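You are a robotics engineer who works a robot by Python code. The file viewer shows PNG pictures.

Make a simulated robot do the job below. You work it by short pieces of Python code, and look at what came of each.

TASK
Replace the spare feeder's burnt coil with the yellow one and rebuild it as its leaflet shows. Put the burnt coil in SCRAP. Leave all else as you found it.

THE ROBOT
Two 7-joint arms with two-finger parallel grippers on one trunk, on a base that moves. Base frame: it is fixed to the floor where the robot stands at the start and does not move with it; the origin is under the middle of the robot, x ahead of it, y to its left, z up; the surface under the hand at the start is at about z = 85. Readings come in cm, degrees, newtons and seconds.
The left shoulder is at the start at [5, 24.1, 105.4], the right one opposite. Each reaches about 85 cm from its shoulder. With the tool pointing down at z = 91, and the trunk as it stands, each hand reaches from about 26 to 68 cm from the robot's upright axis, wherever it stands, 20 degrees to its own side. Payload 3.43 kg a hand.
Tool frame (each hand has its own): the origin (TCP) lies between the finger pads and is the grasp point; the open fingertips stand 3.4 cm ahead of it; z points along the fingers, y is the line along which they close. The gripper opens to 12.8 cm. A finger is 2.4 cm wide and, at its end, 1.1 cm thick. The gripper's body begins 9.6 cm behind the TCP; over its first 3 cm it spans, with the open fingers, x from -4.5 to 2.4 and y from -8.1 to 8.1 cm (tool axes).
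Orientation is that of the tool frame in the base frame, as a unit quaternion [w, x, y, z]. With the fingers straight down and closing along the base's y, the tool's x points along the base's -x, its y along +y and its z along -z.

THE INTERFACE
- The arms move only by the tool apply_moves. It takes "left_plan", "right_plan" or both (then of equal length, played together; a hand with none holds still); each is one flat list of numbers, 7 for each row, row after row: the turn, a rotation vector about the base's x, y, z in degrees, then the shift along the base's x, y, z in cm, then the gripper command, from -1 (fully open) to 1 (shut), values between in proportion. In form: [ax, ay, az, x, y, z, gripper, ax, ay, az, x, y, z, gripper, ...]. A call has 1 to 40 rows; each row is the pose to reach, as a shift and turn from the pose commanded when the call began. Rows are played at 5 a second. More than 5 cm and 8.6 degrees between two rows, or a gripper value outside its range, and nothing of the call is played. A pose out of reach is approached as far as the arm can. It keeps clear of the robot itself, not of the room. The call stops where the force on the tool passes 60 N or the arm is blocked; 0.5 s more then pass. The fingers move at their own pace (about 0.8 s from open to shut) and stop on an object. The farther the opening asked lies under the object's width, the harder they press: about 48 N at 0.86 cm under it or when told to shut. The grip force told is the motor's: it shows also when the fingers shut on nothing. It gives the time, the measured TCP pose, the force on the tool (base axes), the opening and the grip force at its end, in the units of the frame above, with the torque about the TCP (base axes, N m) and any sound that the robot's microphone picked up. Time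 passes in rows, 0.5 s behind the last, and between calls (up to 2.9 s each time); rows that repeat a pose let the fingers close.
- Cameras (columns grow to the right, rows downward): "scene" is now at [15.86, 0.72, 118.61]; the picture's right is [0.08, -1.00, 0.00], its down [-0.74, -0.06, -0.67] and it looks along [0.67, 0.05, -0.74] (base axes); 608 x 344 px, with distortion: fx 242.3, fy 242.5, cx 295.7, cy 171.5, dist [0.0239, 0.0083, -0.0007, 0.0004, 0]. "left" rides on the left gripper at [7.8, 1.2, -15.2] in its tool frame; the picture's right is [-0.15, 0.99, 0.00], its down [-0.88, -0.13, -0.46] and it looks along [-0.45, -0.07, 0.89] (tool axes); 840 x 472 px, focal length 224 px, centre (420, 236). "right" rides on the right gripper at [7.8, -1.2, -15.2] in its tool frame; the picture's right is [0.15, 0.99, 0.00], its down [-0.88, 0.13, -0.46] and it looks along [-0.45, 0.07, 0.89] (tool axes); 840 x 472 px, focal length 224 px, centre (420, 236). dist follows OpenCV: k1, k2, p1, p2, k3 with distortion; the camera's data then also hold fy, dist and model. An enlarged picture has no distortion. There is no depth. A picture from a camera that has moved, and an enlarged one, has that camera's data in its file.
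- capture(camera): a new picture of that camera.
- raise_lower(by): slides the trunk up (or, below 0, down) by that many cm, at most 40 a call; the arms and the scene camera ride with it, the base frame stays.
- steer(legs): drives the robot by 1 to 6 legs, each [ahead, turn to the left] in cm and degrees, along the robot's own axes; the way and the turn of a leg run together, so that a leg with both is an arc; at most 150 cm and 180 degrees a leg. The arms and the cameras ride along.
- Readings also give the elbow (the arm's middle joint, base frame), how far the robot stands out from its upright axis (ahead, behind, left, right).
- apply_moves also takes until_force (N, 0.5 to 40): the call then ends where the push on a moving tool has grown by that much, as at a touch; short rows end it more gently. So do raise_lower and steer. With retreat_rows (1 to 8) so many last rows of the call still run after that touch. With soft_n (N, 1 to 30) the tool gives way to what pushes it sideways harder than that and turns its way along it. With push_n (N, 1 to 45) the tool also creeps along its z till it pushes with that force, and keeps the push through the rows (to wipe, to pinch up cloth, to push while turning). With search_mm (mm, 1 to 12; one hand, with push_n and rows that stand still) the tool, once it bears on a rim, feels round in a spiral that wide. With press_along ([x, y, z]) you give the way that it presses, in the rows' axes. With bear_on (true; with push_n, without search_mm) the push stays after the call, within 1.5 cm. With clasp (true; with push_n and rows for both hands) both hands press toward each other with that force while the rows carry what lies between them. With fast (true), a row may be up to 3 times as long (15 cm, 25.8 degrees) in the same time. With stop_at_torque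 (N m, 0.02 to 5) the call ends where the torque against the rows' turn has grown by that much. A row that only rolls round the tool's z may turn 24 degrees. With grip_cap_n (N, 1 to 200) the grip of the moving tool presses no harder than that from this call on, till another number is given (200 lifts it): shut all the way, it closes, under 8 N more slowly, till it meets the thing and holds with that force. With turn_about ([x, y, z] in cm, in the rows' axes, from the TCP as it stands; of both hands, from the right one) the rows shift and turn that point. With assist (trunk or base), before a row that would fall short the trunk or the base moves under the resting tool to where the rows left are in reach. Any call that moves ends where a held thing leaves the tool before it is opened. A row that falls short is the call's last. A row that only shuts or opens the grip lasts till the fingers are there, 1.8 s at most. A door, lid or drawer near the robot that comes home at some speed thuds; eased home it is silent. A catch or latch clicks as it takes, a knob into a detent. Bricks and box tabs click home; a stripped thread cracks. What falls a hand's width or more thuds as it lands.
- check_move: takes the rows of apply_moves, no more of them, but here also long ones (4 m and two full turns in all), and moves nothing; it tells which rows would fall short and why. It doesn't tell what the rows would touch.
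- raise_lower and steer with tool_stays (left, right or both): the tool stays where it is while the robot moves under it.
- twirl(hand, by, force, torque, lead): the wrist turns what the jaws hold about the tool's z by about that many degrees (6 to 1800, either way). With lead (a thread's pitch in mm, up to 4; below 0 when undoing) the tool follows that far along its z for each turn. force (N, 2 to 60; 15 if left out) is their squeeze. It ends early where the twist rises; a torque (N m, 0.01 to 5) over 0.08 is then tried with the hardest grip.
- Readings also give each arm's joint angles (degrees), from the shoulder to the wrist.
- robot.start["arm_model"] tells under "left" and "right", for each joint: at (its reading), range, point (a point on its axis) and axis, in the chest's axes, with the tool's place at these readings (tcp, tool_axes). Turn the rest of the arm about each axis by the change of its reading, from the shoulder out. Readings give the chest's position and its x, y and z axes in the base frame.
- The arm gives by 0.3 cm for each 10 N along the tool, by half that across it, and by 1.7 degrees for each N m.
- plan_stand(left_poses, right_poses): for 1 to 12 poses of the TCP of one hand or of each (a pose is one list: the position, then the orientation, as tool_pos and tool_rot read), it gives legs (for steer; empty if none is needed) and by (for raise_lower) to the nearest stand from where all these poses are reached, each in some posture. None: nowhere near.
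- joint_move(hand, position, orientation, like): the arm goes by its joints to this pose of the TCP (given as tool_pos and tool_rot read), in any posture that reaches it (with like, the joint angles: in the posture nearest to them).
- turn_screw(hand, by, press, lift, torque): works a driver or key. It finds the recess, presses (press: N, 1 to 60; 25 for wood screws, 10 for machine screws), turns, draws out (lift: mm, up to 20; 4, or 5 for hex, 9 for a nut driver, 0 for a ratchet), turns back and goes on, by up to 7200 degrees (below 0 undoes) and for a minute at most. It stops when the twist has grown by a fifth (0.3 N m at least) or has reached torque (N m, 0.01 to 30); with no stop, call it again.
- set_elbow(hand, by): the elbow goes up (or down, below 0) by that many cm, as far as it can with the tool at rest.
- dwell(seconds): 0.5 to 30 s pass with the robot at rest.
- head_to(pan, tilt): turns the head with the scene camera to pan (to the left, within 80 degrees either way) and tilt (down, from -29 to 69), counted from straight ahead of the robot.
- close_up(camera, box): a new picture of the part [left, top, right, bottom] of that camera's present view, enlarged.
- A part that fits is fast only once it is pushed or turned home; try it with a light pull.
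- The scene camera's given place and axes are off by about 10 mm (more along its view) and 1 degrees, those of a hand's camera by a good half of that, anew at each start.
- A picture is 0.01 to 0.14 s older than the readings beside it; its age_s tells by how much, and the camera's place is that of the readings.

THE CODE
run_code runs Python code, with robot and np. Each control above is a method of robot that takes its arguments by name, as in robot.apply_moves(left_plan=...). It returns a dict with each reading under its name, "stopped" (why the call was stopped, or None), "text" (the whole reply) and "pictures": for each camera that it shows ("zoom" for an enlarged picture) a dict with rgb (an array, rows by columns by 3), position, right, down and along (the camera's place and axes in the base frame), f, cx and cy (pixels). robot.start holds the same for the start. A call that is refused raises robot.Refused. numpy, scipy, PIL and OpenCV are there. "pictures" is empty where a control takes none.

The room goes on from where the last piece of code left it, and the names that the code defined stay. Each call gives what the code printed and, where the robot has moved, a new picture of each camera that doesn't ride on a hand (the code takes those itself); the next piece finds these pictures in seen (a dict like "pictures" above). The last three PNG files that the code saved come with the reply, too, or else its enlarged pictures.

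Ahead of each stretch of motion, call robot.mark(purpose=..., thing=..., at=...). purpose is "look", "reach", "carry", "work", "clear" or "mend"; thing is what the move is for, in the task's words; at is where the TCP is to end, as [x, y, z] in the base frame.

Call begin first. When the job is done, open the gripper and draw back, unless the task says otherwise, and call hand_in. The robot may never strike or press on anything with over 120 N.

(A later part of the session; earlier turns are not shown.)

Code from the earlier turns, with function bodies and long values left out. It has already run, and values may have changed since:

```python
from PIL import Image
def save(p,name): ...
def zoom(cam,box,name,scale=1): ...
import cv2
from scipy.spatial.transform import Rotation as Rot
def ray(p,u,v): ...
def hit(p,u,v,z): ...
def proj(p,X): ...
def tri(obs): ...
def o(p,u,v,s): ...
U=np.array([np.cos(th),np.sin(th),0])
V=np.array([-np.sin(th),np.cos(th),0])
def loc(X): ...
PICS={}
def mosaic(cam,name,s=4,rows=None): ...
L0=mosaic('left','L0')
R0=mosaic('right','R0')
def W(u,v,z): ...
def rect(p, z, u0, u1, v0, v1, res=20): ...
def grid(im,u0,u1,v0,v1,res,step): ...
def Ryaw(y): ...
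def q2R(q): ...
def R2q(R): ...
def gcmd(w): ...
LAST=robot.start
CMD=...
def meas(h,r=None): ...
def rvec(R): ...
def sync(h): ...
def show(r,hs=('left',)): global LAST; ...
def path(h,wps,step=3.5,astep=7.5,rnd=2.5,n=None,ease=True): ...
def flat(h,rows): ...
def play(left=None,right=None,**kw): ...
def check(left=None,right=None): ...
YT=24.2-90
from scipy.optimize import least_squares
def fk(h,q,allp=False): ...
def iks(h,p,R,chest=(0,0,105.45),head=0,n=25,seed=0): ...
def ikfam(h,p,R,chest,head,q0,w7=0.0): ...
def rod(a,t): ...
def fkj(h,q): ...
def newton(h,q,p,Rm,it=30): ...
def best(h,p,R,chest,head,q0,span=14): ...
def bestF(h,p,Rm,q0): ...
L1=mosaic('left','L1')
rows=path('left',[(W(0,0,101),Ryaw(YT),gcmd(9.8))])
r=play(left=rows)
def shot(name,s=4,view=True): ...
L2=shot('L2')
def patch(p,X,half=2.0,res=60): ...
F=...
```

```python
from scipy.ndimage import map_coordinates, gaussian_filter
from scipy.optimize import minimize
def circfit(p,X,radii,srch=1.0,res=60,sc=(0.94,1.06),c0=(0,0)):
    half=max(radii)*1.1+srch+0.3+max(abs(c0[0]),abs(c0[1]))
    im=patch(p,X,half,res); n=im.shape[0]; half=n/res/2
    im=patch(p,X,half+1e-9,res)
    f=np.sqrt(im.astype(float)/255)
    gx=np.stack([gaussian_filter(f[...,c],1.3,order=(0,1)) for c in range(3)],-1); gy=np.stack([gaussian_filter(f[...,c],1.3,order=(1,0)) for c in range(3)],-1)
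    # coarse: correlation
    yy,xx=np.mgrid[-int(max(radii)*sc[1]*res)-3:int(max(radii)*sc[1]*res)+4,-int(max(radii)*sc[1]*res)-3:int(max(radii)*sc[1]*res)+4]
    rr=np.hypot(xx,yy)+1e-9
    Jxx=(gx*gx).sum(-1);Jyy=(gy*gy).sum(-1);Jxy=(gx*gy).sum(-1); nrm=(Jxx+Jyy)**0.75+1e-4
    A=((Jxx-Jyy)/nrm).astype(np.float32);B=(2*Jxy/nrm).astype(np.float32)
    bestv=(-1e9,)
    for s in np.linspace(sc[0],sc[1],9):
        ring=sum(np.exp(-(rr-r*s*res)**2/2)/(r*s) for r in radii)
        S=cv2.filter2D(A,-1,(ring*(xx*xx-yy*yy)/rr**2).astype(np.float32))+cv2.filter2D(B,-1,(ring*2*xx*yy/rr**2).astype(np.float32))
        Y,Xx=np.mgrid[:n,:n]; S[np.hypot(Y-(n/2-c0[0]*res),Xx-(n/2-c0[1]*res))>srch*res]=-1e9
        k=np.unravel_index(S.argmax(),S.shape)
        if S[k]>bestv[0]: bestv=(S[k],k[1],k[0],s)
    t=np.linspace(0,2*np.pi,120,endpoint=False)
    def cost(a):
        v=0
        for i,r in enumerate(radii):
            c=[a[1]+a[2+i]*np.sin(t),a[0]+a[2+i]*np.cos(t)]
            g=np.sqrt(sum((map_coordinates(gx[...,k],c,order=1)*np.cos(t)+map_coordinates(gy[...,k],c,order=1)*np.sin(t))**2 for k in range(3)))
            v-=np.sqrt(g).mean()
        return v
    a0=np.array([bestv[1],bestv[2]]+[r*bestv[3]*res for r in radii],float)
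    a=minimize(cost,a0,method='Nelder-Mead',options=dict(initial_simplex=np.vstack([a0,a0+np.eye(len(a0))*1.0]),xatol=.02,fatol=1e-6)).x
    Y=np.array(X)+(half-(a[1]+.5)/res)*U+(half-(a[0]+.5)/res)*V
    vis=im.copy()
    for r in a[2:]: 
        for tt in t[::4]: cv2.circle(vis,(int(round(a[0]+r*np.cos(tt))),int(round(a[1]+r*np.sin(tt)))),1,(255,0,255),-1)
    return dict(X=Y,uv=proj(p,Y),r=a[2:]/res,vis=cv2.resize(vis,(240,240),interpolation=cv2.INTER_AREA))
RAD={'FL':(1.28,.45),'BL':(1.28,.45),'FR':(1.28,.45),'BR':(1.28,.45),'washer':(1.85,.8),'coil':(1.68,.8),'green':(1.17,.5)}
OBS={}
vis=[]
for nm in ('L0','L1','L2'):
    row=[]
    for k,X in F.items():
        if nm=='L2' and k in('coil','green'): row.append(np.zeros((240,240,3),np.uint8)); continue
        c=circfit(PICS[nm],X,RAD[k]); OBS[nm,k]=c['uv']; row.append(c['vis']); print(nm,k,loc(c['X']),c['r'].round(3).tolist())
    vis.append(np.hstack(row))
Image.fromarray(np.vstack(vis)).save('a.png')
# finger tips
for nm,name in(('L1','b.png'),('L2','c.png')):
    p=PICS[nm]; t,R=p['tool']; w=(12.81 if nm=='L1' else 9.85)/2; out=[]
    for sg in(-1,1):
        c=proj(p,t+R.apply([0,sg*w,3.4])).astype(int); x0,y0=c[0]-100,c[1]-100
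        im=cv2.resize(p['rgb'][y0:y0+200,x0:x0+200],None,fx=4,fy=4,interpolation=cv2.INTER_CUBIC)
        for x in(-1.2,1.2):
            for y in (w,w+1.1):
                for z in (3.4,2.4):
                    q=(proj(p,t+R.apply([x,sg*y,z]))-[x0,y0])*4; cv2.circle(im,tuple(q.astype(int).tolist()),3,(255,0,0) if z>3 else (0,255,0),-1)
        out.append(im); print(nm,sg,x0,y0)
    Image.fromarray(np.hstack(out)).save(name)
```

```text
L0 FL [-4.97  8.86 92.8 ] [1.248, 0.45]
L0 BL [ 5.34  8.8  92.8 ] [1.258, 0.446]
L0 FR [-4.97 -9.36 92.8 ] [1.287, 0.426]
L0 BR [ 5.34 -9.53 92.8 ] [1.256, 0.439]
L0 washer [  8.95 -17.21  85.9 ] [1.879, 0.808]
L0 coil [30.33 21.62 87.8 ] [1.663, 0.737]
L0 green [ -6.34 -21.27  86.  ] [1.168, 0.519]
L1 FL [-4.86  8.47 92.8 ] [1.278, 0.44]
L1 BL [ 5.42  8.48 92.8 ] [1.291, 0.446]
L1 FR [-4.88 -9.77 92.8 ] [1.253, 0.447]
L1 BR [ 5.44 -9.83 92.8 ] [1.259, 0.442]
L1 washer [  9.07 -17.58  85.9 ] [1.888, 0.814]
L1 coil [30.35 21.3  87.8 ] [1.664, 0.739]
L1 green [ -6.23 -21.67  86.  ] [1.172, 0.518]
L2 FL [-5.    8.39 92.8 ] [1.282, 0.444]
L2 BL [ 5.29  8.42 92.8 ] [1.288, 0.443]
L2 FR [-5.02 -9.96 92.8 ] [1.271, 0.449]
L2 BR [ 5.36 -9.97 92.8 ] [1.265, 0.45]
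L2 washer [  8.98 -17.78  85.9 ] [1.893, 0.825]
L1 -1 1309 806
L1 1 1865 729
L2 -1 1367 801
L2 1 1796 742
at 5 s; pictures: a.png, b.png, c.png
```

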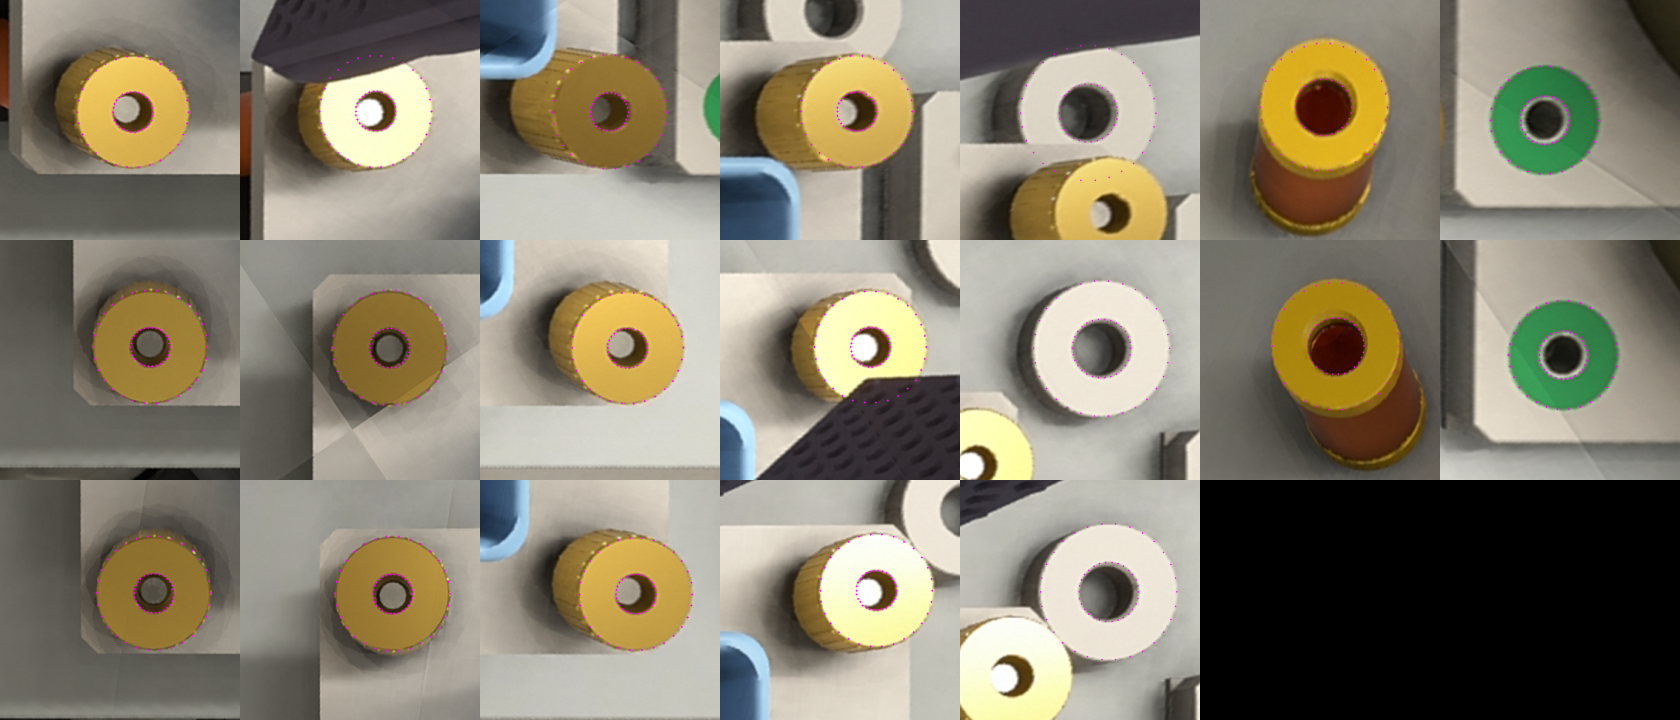

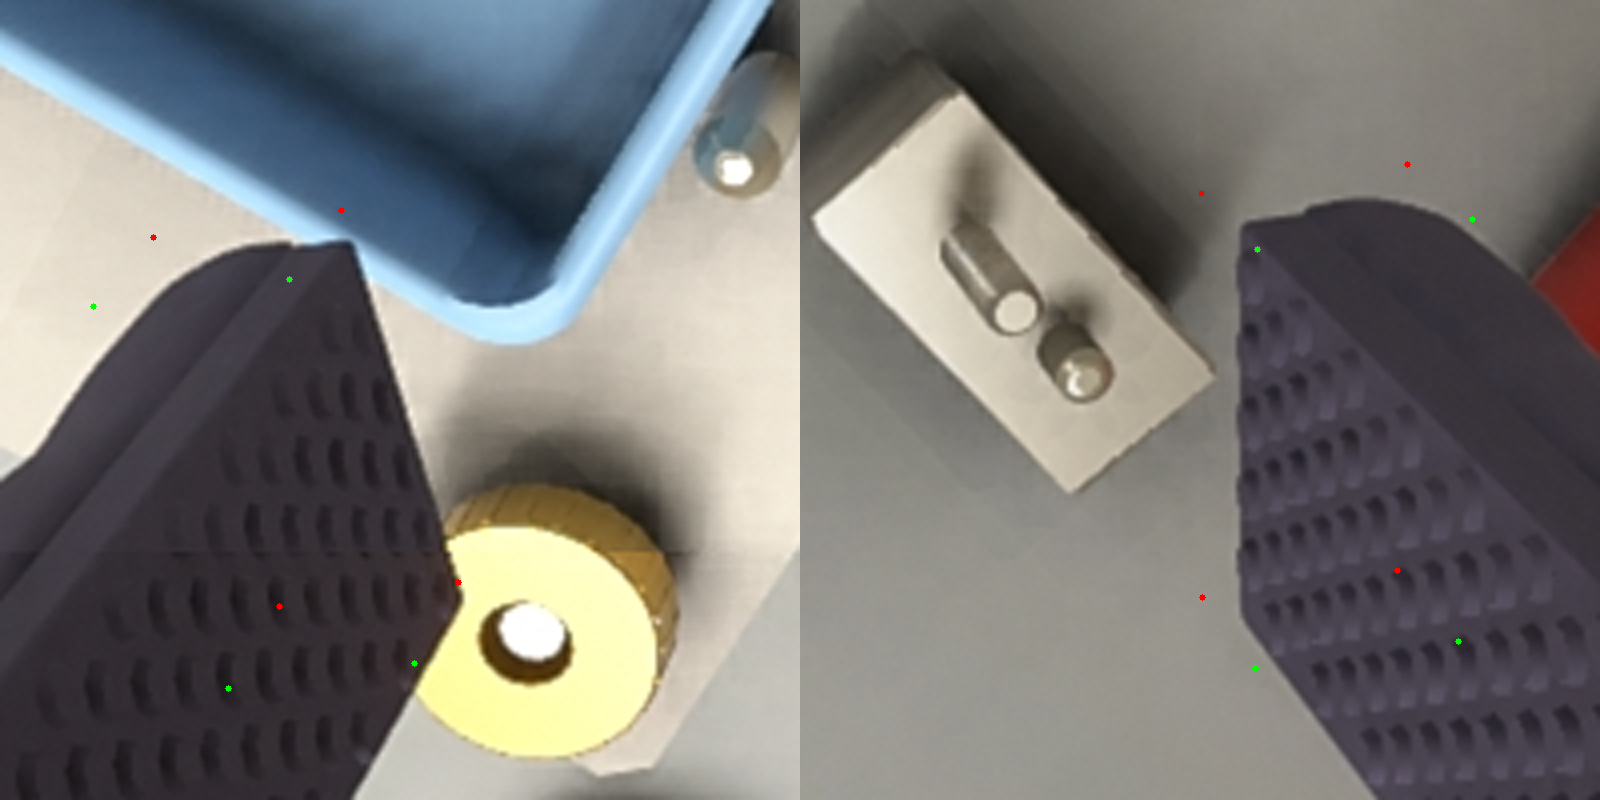

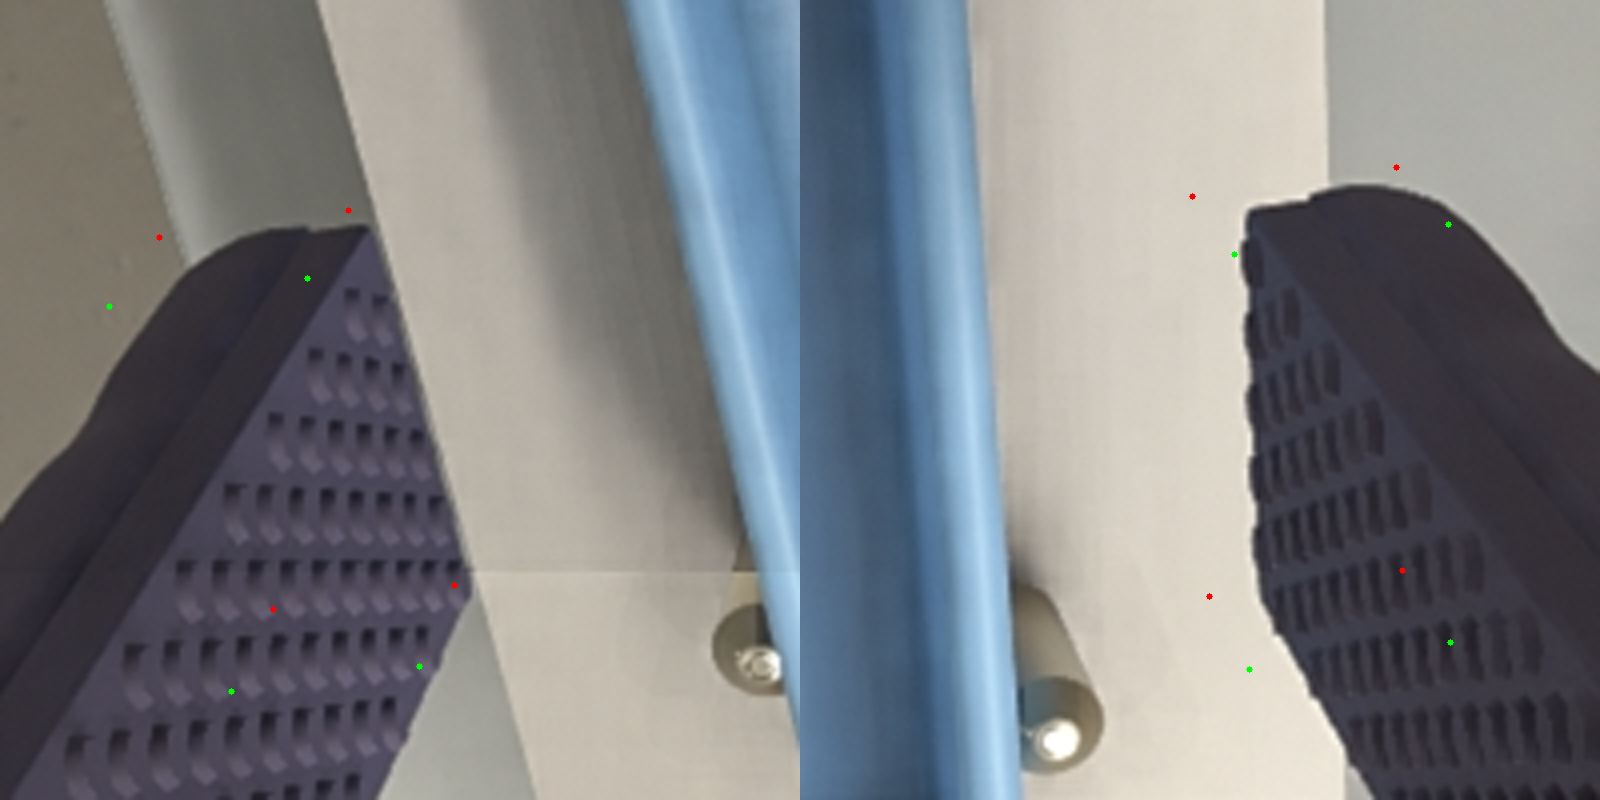

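```python
FING=[(12.81,1,-1,1397.0,866.0),(12.81,-1,-1,1424.75,956.0),(12.81,1,1,1975.75,785.0),(12.81,-1,1,1975.75,882.0),
      (9.85,1,-1,1459.0,857.25),(9.85,-1,-1,1485.0,949.0),(9.85,1,1,1908.25,794.0),(9.85,-1,1,1911.5,892.75)]
def camR(p): return Rot.from_matrix(np.array([p['right'],p['down'],p['along']]).T)
t0,R0_=L0['tool']; MR0=R0_.inv()*camR(L0); Mt0=np.array([7.78,1.17,-15.3])
def tool_from_cam(p):
    R=camR(p)*MR0.inv(); return p['position']-R.apply(Mt0),R
def mkcam(p,t,R,Mt,MR):
    M=(R*MR).as_matrix(); d=dict(p); d.update(position=t+R.apply(Mt),right=M[:,0],down=M[:,1],along=M[:,2]); return d
def BA(names,mode,sp=0.05,sr=0.1,fw=1.0,verbose=True):
    ks=[k for k in F if sum((n,k) in OBS for n in names)>=2]
    base={n:(PICS[n]['tool'] if mode=='read' else tool_from_cam(PICS[n]) if mode=='cam' else PICS[n]['cmd']) for n in names}
    def un(x):
        Mt=Mt0+x[:3];MR=Rot.from_rotvec(x[3:6],degrees=True)*MR0
        P={k:F[k]+x[8+3*i:11+3*i] for i,k in enumerate(ks)}; o=8+3*len(ks)
        T={n:(base[n][0]+x[o+6*i:o+6*i+3],Rot.from_rotvec(x[o+6*i+3:o+6*i+6],degrees=True)*base[n][1]) for i,n in enumerate(names)}
        return Mt,MR,P,T,o
    def f(x,parts=False):
        Mt,MR,P,T,o=un(x); e=[]
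        for n in names:
            c=mkcam(PICS[n],*T[n],Mt,MR)
            for k in ks:
                if (n,k) in OBS: e+=list((proj(c,P[k])-OBS[n,k])/0.6)
        c=mkcam(L0,np.zeros(3),Rot.identity(),Mt,MR); ef=[]
        for w,sx,sy,u,v in FING: ef+=list((proj(c,[sx*(1.17+x[6]),sy*(w/2+x[7]),3.4])-[u,v])/1.5*fw)
        pr=np.r_[x[:3]/0.4,x[3:6]/0.6,x[6]/0.05,x[7]/0.05,(x[o:].reshape(-1,6)/[sp,sp,sp,sr,sr,sr]).ravel()]
        z=[P[k][2] for k in('FL','FR','BL','BR')]
        if parts: return np.array(e),np.array(ef),pr
        return np.r_[e,ef,pr,(np.array(z)-np.mean(z))/0.02]
    s=least_squares(f,np.zeros(8+3*len(ks)+6*len(names)),loss='soft_l1',f_scale=2)
    Mt,MR,P,T,o=un(s.x); e,ef,pr=f(s.x,True)
    if verbose:
        cov=np.linalg.inv(s.jac.T@s.jac)
        print(mode,'cost',round(s.cost,1),'mount',Mt,s.x[3:8],'sd',np.sqrt(np.diag(cov))[:6],'rms',e.std().round(2),ef.std().round(2)); print(s.x[o:].reshape(-1,6))
        for k in ks: print('  ',k,loc(P[k]))
    return Mt,MR,P,T
for mode in('read','cam'): BA(['L0','L1','L2'],mode)
for n in('L0','L1','L2'): t,R=tool_from_cam(PICS[n]); print(n,t,rvec(R),PICS[n]['tool'][0],rvec(PICS[n]['tool'][1]))
print(CMD['left']['p'],rvec(CMD['left']['R']))
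```

```text
read cost 5.2 mount [  7.51   1.08 -15.46] [ 0.19  0.77  0.06 -0.01  0.07] sd [0.09 0.05 0.13 0.12 0.17 0.11] rms 0.19 0.45
[[-0.02 -0.02 -0.01 -0.04  0.02 -0.  ]
 [ 0.02 -0.    0.03  0.03 -0.01  0.03]
 [ 0.    0.02 -0.02  0.01 -0.01 -0.05]]
   FL [-5.25  8.54 92.56]
   BL [ 5.14  8.54 92.55]
   FR [-5.27 -9.83 92.55]
   BR [ 5.12 -9.82 92.55]
   washer [  8.64 -17.53  85.56]
   coil [30.17 21.43 87.22]
   green [ -6.72 -21.63  85.84]
cam cost 4.6 mount [  7.54   1.12 -15.39] [ 0.29  0.63  0.08 -0.01  0.05] sd [0.08 0.05 0.13 0.12 0.17 0.11] rms 0.18 0.47
[[ 0.   -0.01  0.    0.03 -0.01  0.05]
 [-0.02  0.01  0.02 -0.03  0.05  0.01]
 [ 0.01 -0.01 -0.02  0.01 -0.01 -0.07]]
   FL [-5.25  8.42 92.5 ]
   BL [ 5.2   8.43 92.5 ]
   FR [ -5.27 -10.08  92.5 ]
   BR [  5.19 -10.08  92.5 ]
   washer [  8.76 -17.83  85.51]
   coil [30.38 21.4  87.21]
   green [ -6.69 -21.94  85.78]
L0 [ 40.89  38.85 107.81] [ 0.  0. -0.] [ 40.94  38.85 107.65] [0. 0. 0.]
L1 [ 49.01  20.34 107.82] [  0.12  -0.1  -23.1 ] [ 48.94  20.44 107.58] [ -0.12   0.   -23.18]
L2 [ 42.51  14.61 101.27] [  0.43  -0.25 -65.69] [ 42.47  14.65 101.12] [  0.24  -0.12 -65.76]
[ 42.55  14.7  101.  ] [ -0.    0.  -65.8]
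at 5 s; pictures: none, as the robot has not moved
```

```python
Mt,MR,PW,TT=BA(['L0','L1','L2'],'read',verbose=False)
def cal(p): return mkcam(p,*p['tool'],Mt,MR)
C=np.mean([PW[k] for k in('FL','FR','BL','BR')],0); C[2]=0
d=(PW['FL']+PW['BL']-PW['FR']-PW['BR']); th=np.arctan2(d[1],d[0])-np.pi/2; print(C,np.degrees(th))
U=np.array([np.cos(th),np.sin(th),0]); V=np.array([-np.sin(th),np.cos(th),0]); YT=np.degrees(th)-90
for k in F: F[k]=PW[k]
def top(p,z,u0,u1,v0,v1,res=50,step=1,name=None):
    im=rect(p,z,u0,u1,v0,v1,res); g=grid(im,u0,u1,v0,v1,res,step); im=(im*0.7+g*0.3).astype(np.uint8)
    if name: Image.fromarray(im).save(name)
    return im
Image.fromarray(np.vstack([top(cal(p),94.7,-5,5,-8,8,45) for p in (L2,L1,L0)])).save('a.png')
zoom('scene',[220,185,365,290],'b.png',2)
```

```text
[42.75 14.09  0.  ] 24.131901403082658
at 5 s; pictures: a.png, b.png
```

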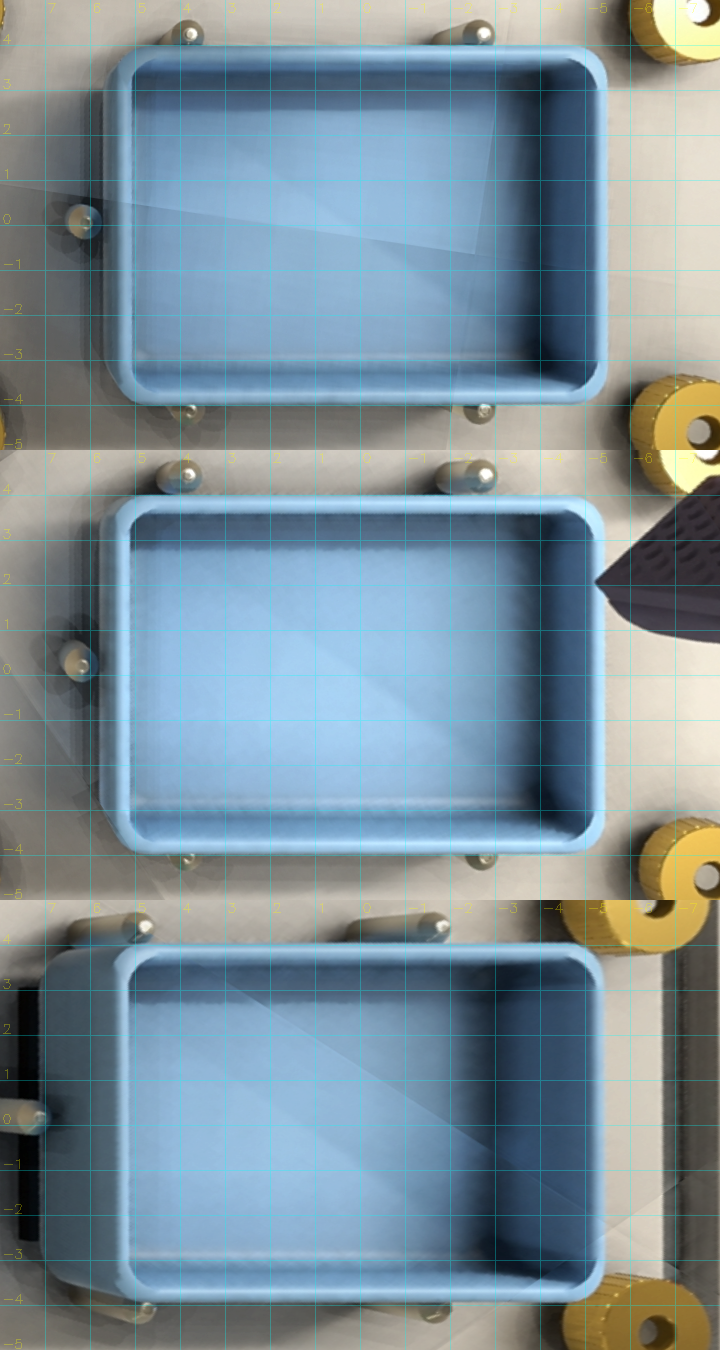

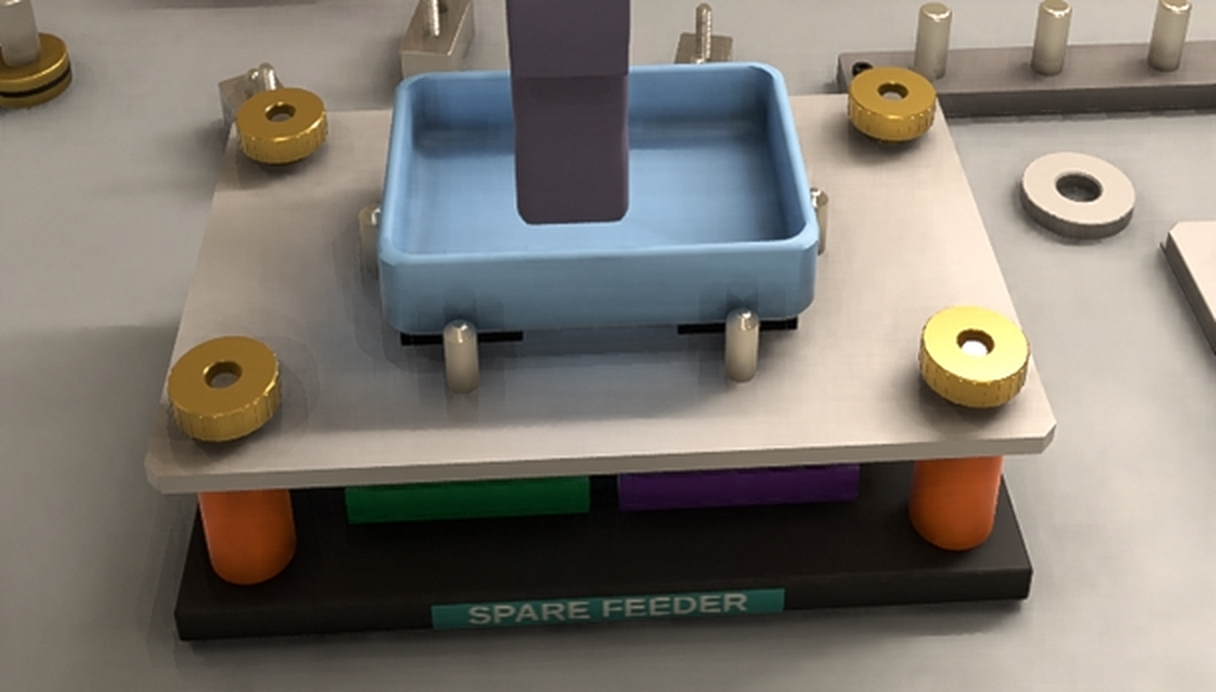

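```python
robot.mark(purpose='reach',thing="the spare feeder's tray",at=list(W(0,0,96.4)))
RT=Ryaw(YT)
rows=path('left',[(W(0,0,98.8),RT,None),(W(0,0,96.4),None,None)],step=2.5)
rows+=[(rows[-1][0],RT,gcmd(6.5))]
r=play(left=rows,grip_cap_n=15)
TRAY_GRIP=dict(cmd=dict(CMD['left']),meas=meas('left'))
L3=shot('L3')
```

```text
t 8.4 stopped: None
left p [42.67 14.02 96.65] loc [-0.1  -0.03 96.65] rv [  0.24   0.   -65.76] F [0.0, -0.2, -0.4] T [-0.01, 0.01, 0.04] open 7.99 grip 14.5 
   q [-23.6, 124.9, 37.4, 114.5, 122.2, -84.9, -1.3] elbow [28.14, 40.29, 122.0]
  | left joints allow a turn about the tool's z of: [170.0, -190.0]
at 8 s; pictures: scene, a.png
```

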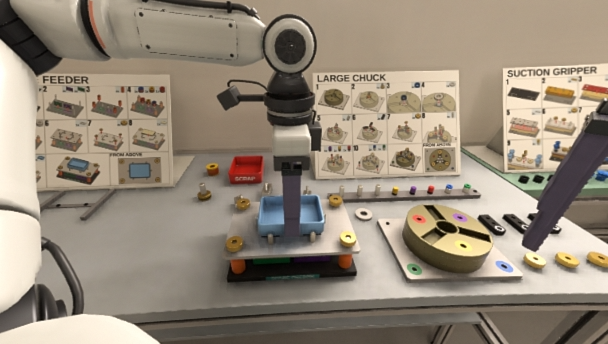

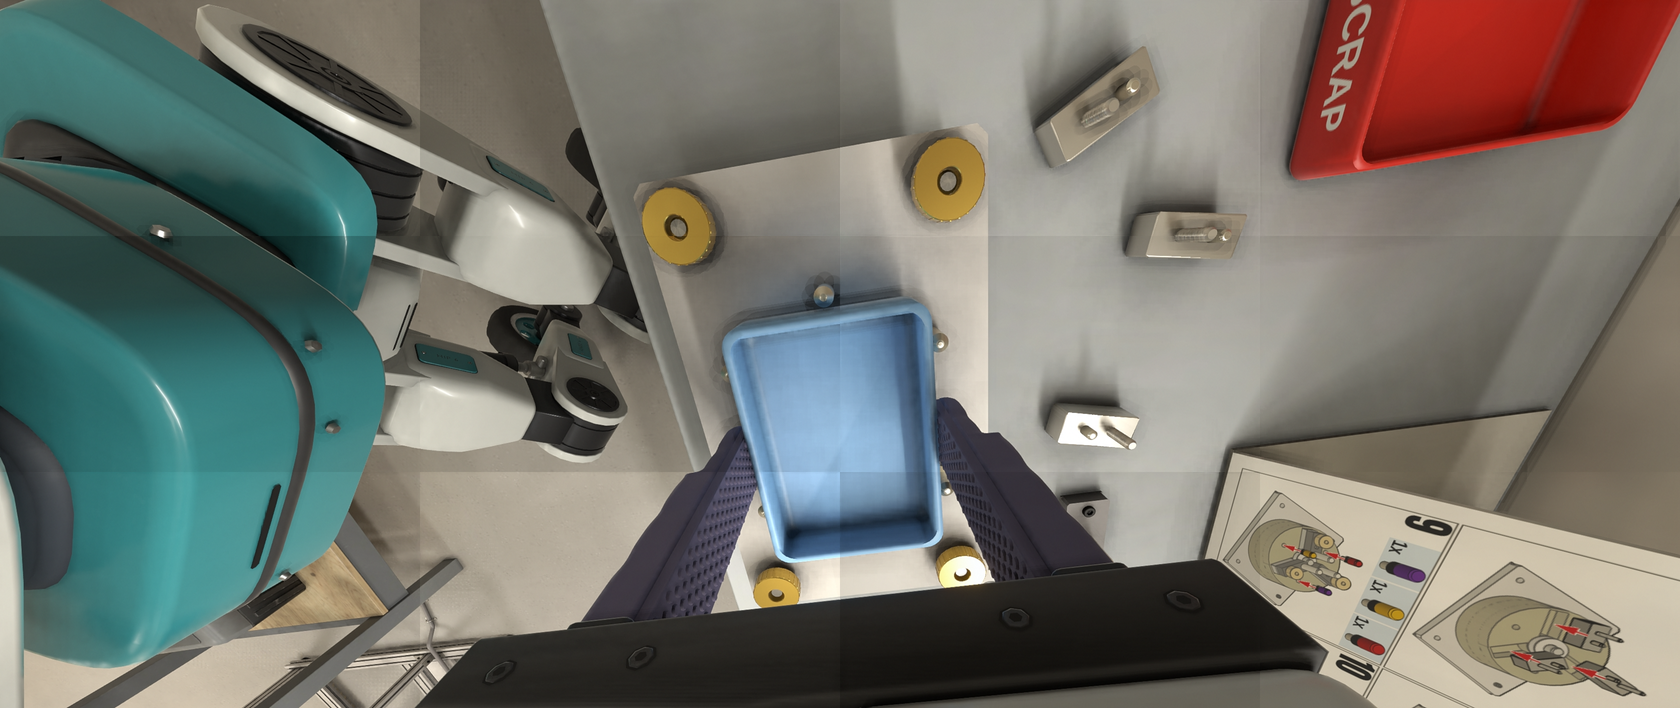

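```python
TRAY_P=(15.0,37.5)
robot.mark(purpose='carry',thing="the spare feeder's tray",at=list(W(*TRAY_P,89.4)))
rows=path('left',[(W(0,0,100.5),None,None),(W(7,18,100.5),None,None),(W(*TRAY_P,95),None,None),(W(*TRAY_P,90.2),None,None)],rnd=2.0)
c=check(left=rows)
if 'every row' in c['text']:
    r=play(left=rows)
    r=play(left=path('left',[(W(*TRAY_P,88.6),None,None)],step=0.2,ease=False),until_force=3)
    L4=shot('L4')
    zoom('scene',[220,185,365,290],'b.png',2)
```

```text
16 rows: every row is in reach
t 12.2 stopped: None
left p [41.28 54.26 90.29] loc [15.08 37.27 90.29] rv [  0.24   0.   -65.76] F [0.8, -0.2, -0.2] T [-0.03, 0.01, -0.02] open 7.99 grip 13.9 
   q [53.8, 119.8, -59.9, 89.1, 106.9, -87.9, -68.9] elbow [11.42, 50.62, 114.4]
  | left joints allow a turn about the tool's z of: [100.0, -270.0]
t 14.3 stopped: stopped in row 8 (left hand): the force on the tool changed by as much as was asked; the commanded pose now lies on the row's line, as far along as the tool got
left p [41.11 54.43 89.18] loc [14.99 37.49 89.18] rv [  0.24   0.   -65.76] F [-0.2, -0.8, -0.1] T [-0.03, -0.02, 0.0] open 7.99 grip 13.9 
   q [54.2, 119.9, -62.0, 89.8, 106.8, -86.1, -68.9] elbow [11.04, 50.71, 114.24]
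  | left joints allow a turn about the tool's z of: [100.0, -270.0]
  | stopped in row 8 (left hand): the force on the tool changed by as much as was asked; the commanded pose now lies on the row's line, as far along as the tool got
at 14 s; pictures: scene, a.png, b.png
```

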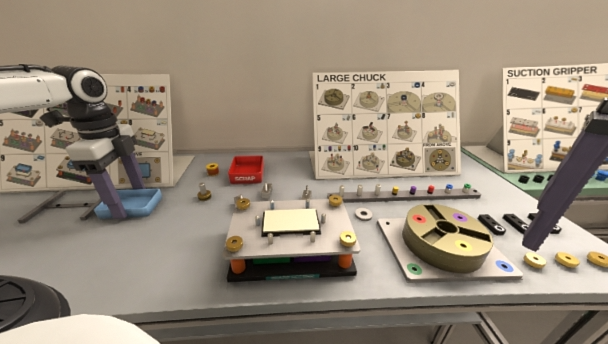

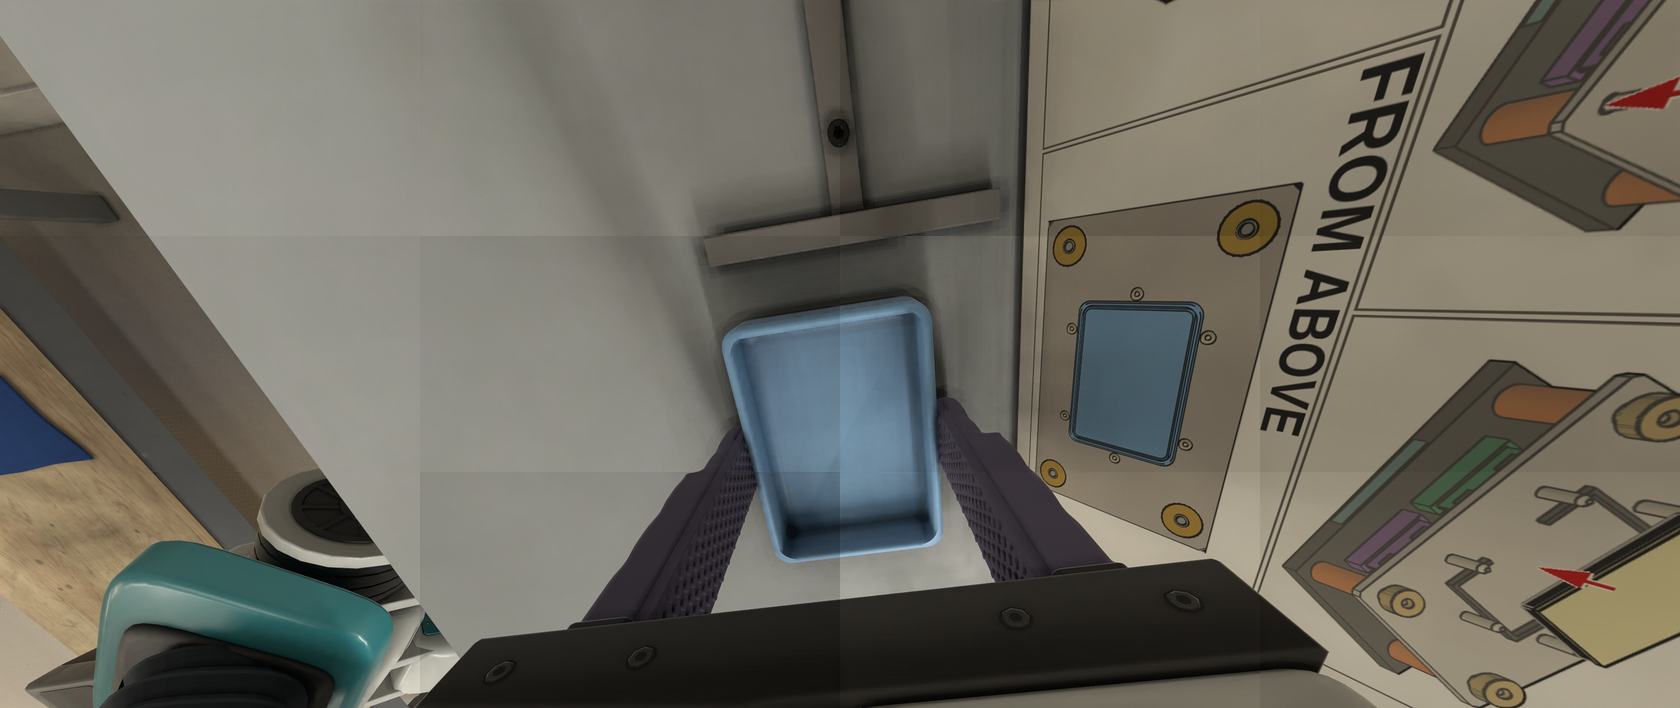

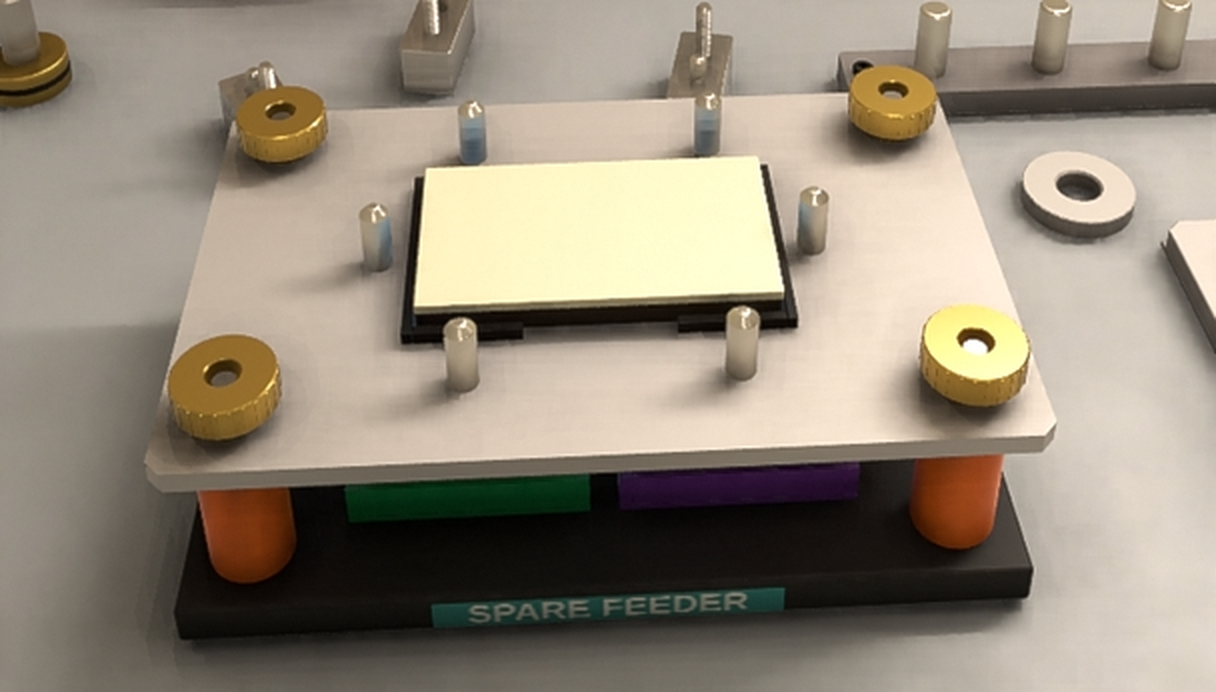

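```python
TRAY_PARK=dict(cmd=dict(CMD['left']),meas=meas('left'))
robot.mark(purpose='clear',thing="the spare feeder's tray",at=list(W(*TRAY_P,93)))
p0=CMD['left']['p'];R_=CMD['left']['R']
r=play(left=[(p0,R_,gcmd(9.6))])
robot.mark(purpose='reach',thing="the spare feeder's pad",at=list(W(0,0,95.1)))
rows=path('left',[(W(*TRAY_P,94.5),None,None),(W(7,18,99.5),RT,gcmd(8.5)),(W(0,0,99.5),None,gcmd(7.8)),(W(0,0,97.3),None,None)],rnd=2.0)
r=play(left=rows)
L5=shot('L5',view=False)
top(cal(L5),92.4,-7.5,7.5,-11.5,11.5,55,name='a.png')
zoom('scene',[220,185,365,290],'b.png',2)
```

```text
t 15.0 stopped: None
left p [41.11 54.43 89.18] loc [14.99 37.49 89.18] rv [  0.24   0.   -65.76] F [-0.9, 0.0, 0.0] T [0.02, 0.0, 0.02] open 9.55 grip 0.1 
   q [54.2, 119.9, -62.0, 89.8, 106.8, -86.1, -68.8] elbow [11.04, 50.71, 114.24]
  | left joints allow a turn about the tool's z of: [100.0, -270.0]
t 18.9 stopped: None
left p [42.63 14.   97.25] loc [-0.15 -0.03 97.25] rv [ -0.24   0.   -65.76] F [0.0, 0.4, 0.5] T [-0.02, 0.06, 0.01] open 8.04 grip 0.0 
   q [-16.3, 131.3, 27.3, 113.6, 128.7, -79.5, -6.6] elbow [26.08, 38.89, 125.24]
  | left joints allow a turn about the tool's z of: [170.0, -190.0]
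at 19 s; pictures: scene, a.png, b.png
```

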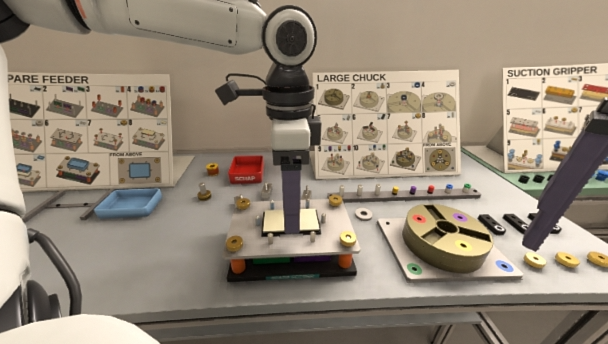

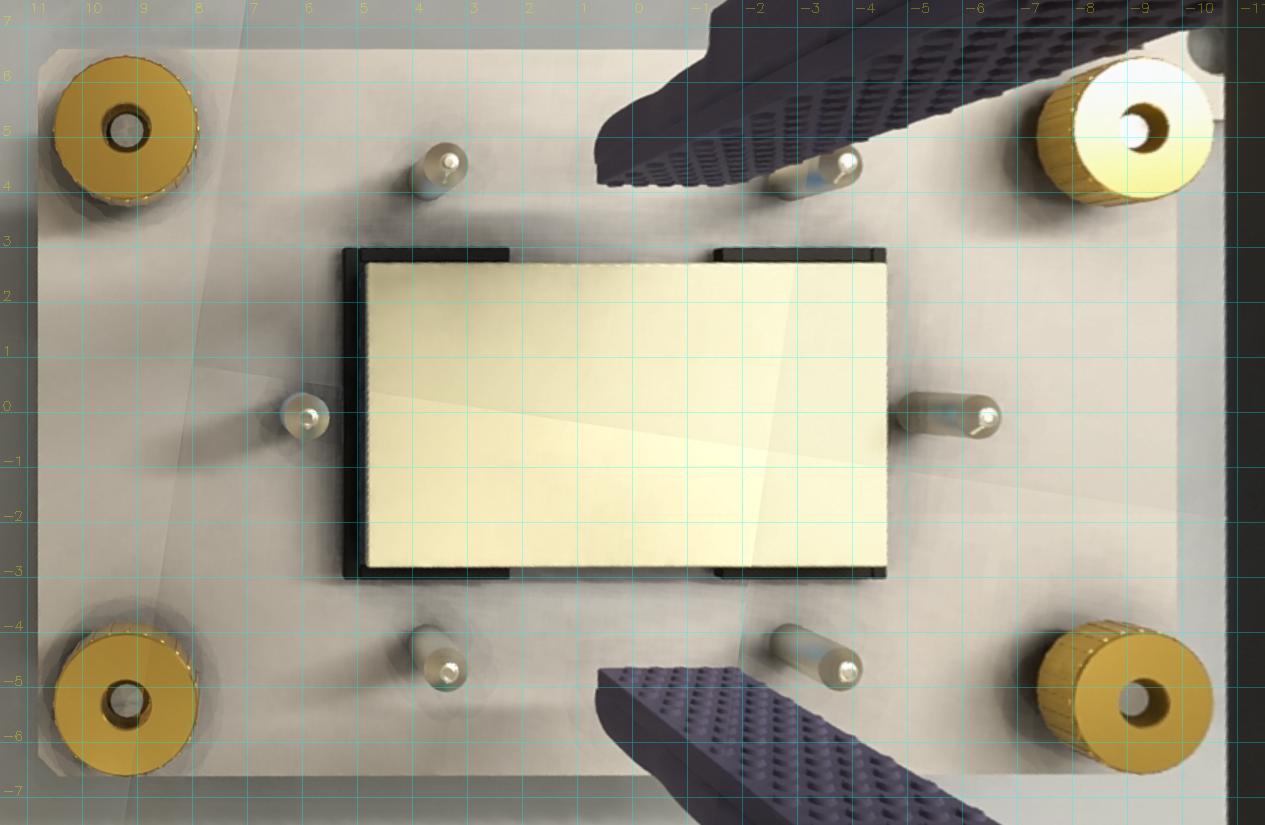

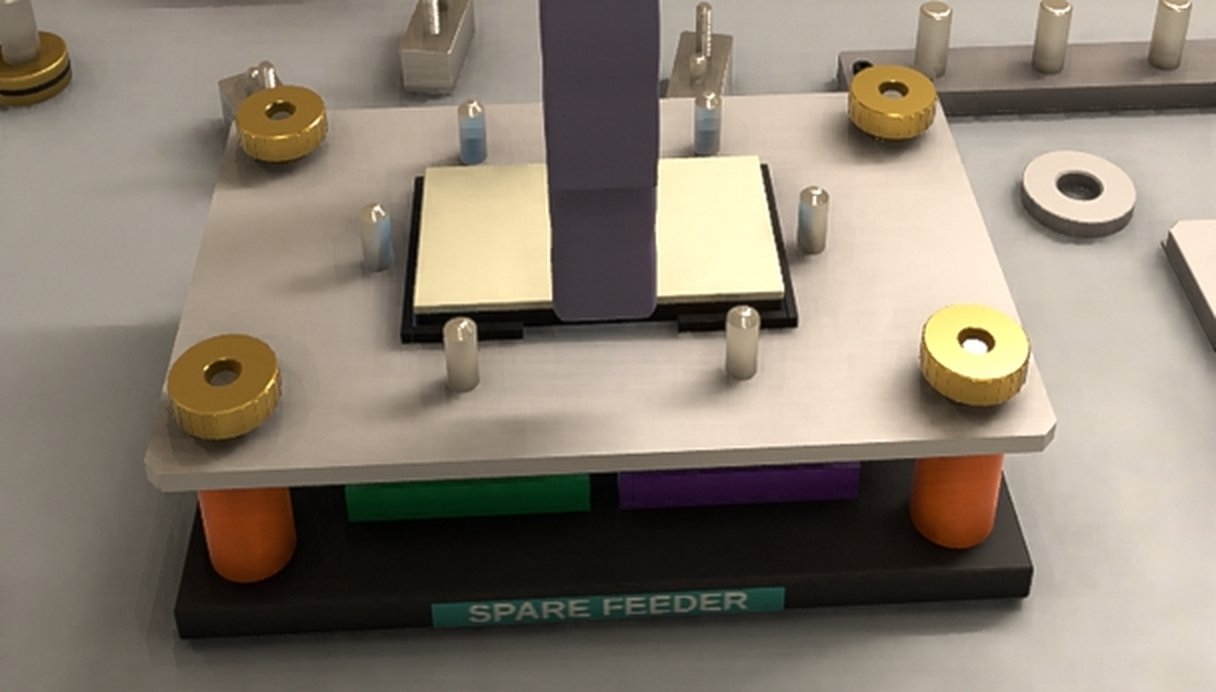

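```python
def line(h,targets,steps,g=None,R=None):
    rows=[];p=CMD[h]['p'];R=R if R is not None else CMD[h]['R'];g=CMD[h]['g'] if g is None else g
    for t,s in zip(targets,steps):
        t=np.array(t,float);n=max(1,int(np.ceil(np.linalg.norm(t-p)/s-1e-6)))
        rows+=[(p+(t-p)*(i+1)/n,R,g) for i in range(n)];p=t
    return rows
def touch(rows,f=3,h='left',**kw):
    """plays rows with until_force; keeps the commanded xy and turn, z from the reading"""
    p0=CMD[h]['p'].copy()
    r=play(**{h:rows},until_force=f,**kw)
    if r['stopped']:
        m=meas(h)[0]; P=[p0]+[x[0] for x in rows]; bestd=(1e9,)
        for i in range(len(rows)):
            d=P[i+1]-P[i]; t=np.clip((m-P[i])@d/max(d@d,1e-9),0,1); q=P[i]+t*d
            if np.linalg.norm(q-m)<bestd[0]: bestd=(np.linalg.norm(q-m),q,i)
        CMD[h]=dict(p=bestd[1],R=rows[bestd[2]][1],g=rows[bestd[2]][2])
    return r
r=touch(line('left',[W(0.05,0,95.4),W(0.05,0,94.2)],[0.5,0.12]),2.5)
print(loc(CMD['left']['p']))
```

```text
t 21.9 stopped: stopped in row 12 (left hand): the force on the tool changed by as much as was asked; the commanded pose now lies on the row's line, as far along as the tool got
left p [42.87 14.23 94.77] loc [ 0.17  0.08 94.77] rv [ -0.12   0.   -65.76] F [-0.1, -0.1, 0.2] T [-0.02, -0.01, 0.01] open 8.05 grip 0.0 
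   q [-18.3, 130.4, 25.7, 115.8, 125.8, -76.0, -5.6] elbow [26.72, 38.84, 124.2]
  | left joints allow a turn about the tool's z of: [170.0, -190.0]
  | stopped in row 12 (left hand): the force on the tool changed by as much as was asked; the commanded pose now lies on the row's line, as far along as the tool got
[ 0.05 -0.   94.77]
at 22 s; pictures: scene
```

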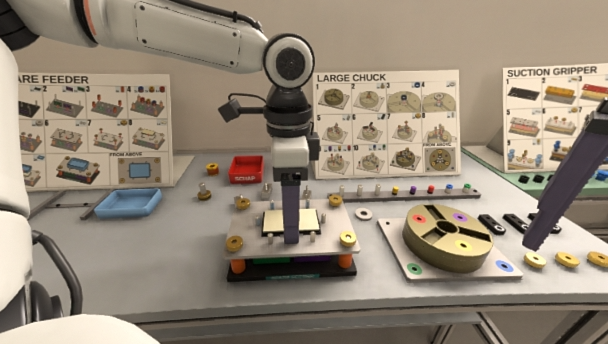

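```python
p=CMD['left']['p']+[0,0,0.12]
r=play(left=[(p,RT,CMD['left']['g']),(p,RT,gcmd(4.3))],grip_cap_n=15)
PAD_GRIP=dict(cmd=dict(CMD['left']),meas=meas('left'))
L6=shot('L6')
def locate(P,feats,quiet=False):
    """tool pose from known circles; feats: name->(X,radii)"""
    c=cal(P); ob=[]; vis=[]
    for k,(X,rad) in feats.items():
        f=circfit(c,X,rad,srch=0.5); ob.append((X,f['uv'])); vis.append(f['vis'])
    t,R=P['tool']
    def res(x):
        c=mkcam(P,t+x[:3],Rot.from_rotvec(x[3:],degrees=True)*R,Mt,MR)
        return np.r_[np.concatenate([(proj(c,X)-uv)/0.5 for X,uv in ob]),x[:3]/0.15,x[3:]/0.25]
    s=least_squares(res,np.zeros(6),loss='soft_l1'); T=(t+s.x[:3],Rot.from_rotvec(s.x[3:],degrees=True)*R)
    P['pose']=T
    if not quiet:
        tc,Rc=tool_from_cam(P)
        print('vis',loc(T[0]),rvec(T[1]),'| read',loc(t),rvec(R),'| cam',loc(tc),rvec(Rc),'res',np.abs(s.fun[:-6]).max().round(1))
    return T,np.hstack(vis)
NUTS={k:(PW[k],RAD[k]) for k in('FL','BL','FR','BR')}
vs=[locate(P,NUTS)[1] for P in (L2,L3,L5,L6)]
Image.fromarray(np.vstack(vs)).save('b.png')
```

```text
t 24.3 stopped: None
left p [42.77 14.03 94.78] loc [-0.01 -0.06 94.78] rv [ -0.12   0.   -65.76] F [0.4, 0.7, 0.0] T [-0.01, 0.0, -0.04] open 5.58 grip 15.3 
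   q [-18.2, 130.5, 25.9, 115.8, 126.0, -76.1, -5.5] elbow [26.69, 39.01, 124.25]
  | left joints allow a turn about the tool's z of: [170.0, -190.0]
vis [ -0.02   0.65 101.09] [  0.25  -0.13 -65.81] | read [ -0.03   0.63 101.12] [  0.24  -0.12 -65.76] | cam [ -0.01   0.57 101.27] [  0.43  -0.25 -65.69] res 0.2
vis [-0.06 -0.03 96.55] [  0.18   0.01 -65.7 ] | read [-0.1  -0.03 96.65] [  0.24   0.   -65.76] | cam [-0.14  0.07 96.76] [  0.3   -0.03 -65.66] res 0.2
vis [-0.09 -0.03 97.25] [ -0.3   -0.05 -65.77] | read [-0.15 -0.03 97.25] [ -0.24   0.   -65.76] | cam [-0.08 -0.12 97.4 ] [ -0.25  -0.11 -65.69] res 0.3
vis [ 0.14 -0.01 94.69] [ -3.15   2.07 -66.34] | read [-0.01 -0.06 94.78] [ -0.12   0.   -65.76] | cam [ 0.04 -0.03 94.93] [ -0.15  -0.14 -65.71] res 21.7
at 24 s; pictures: scene, a.png, b.png
```

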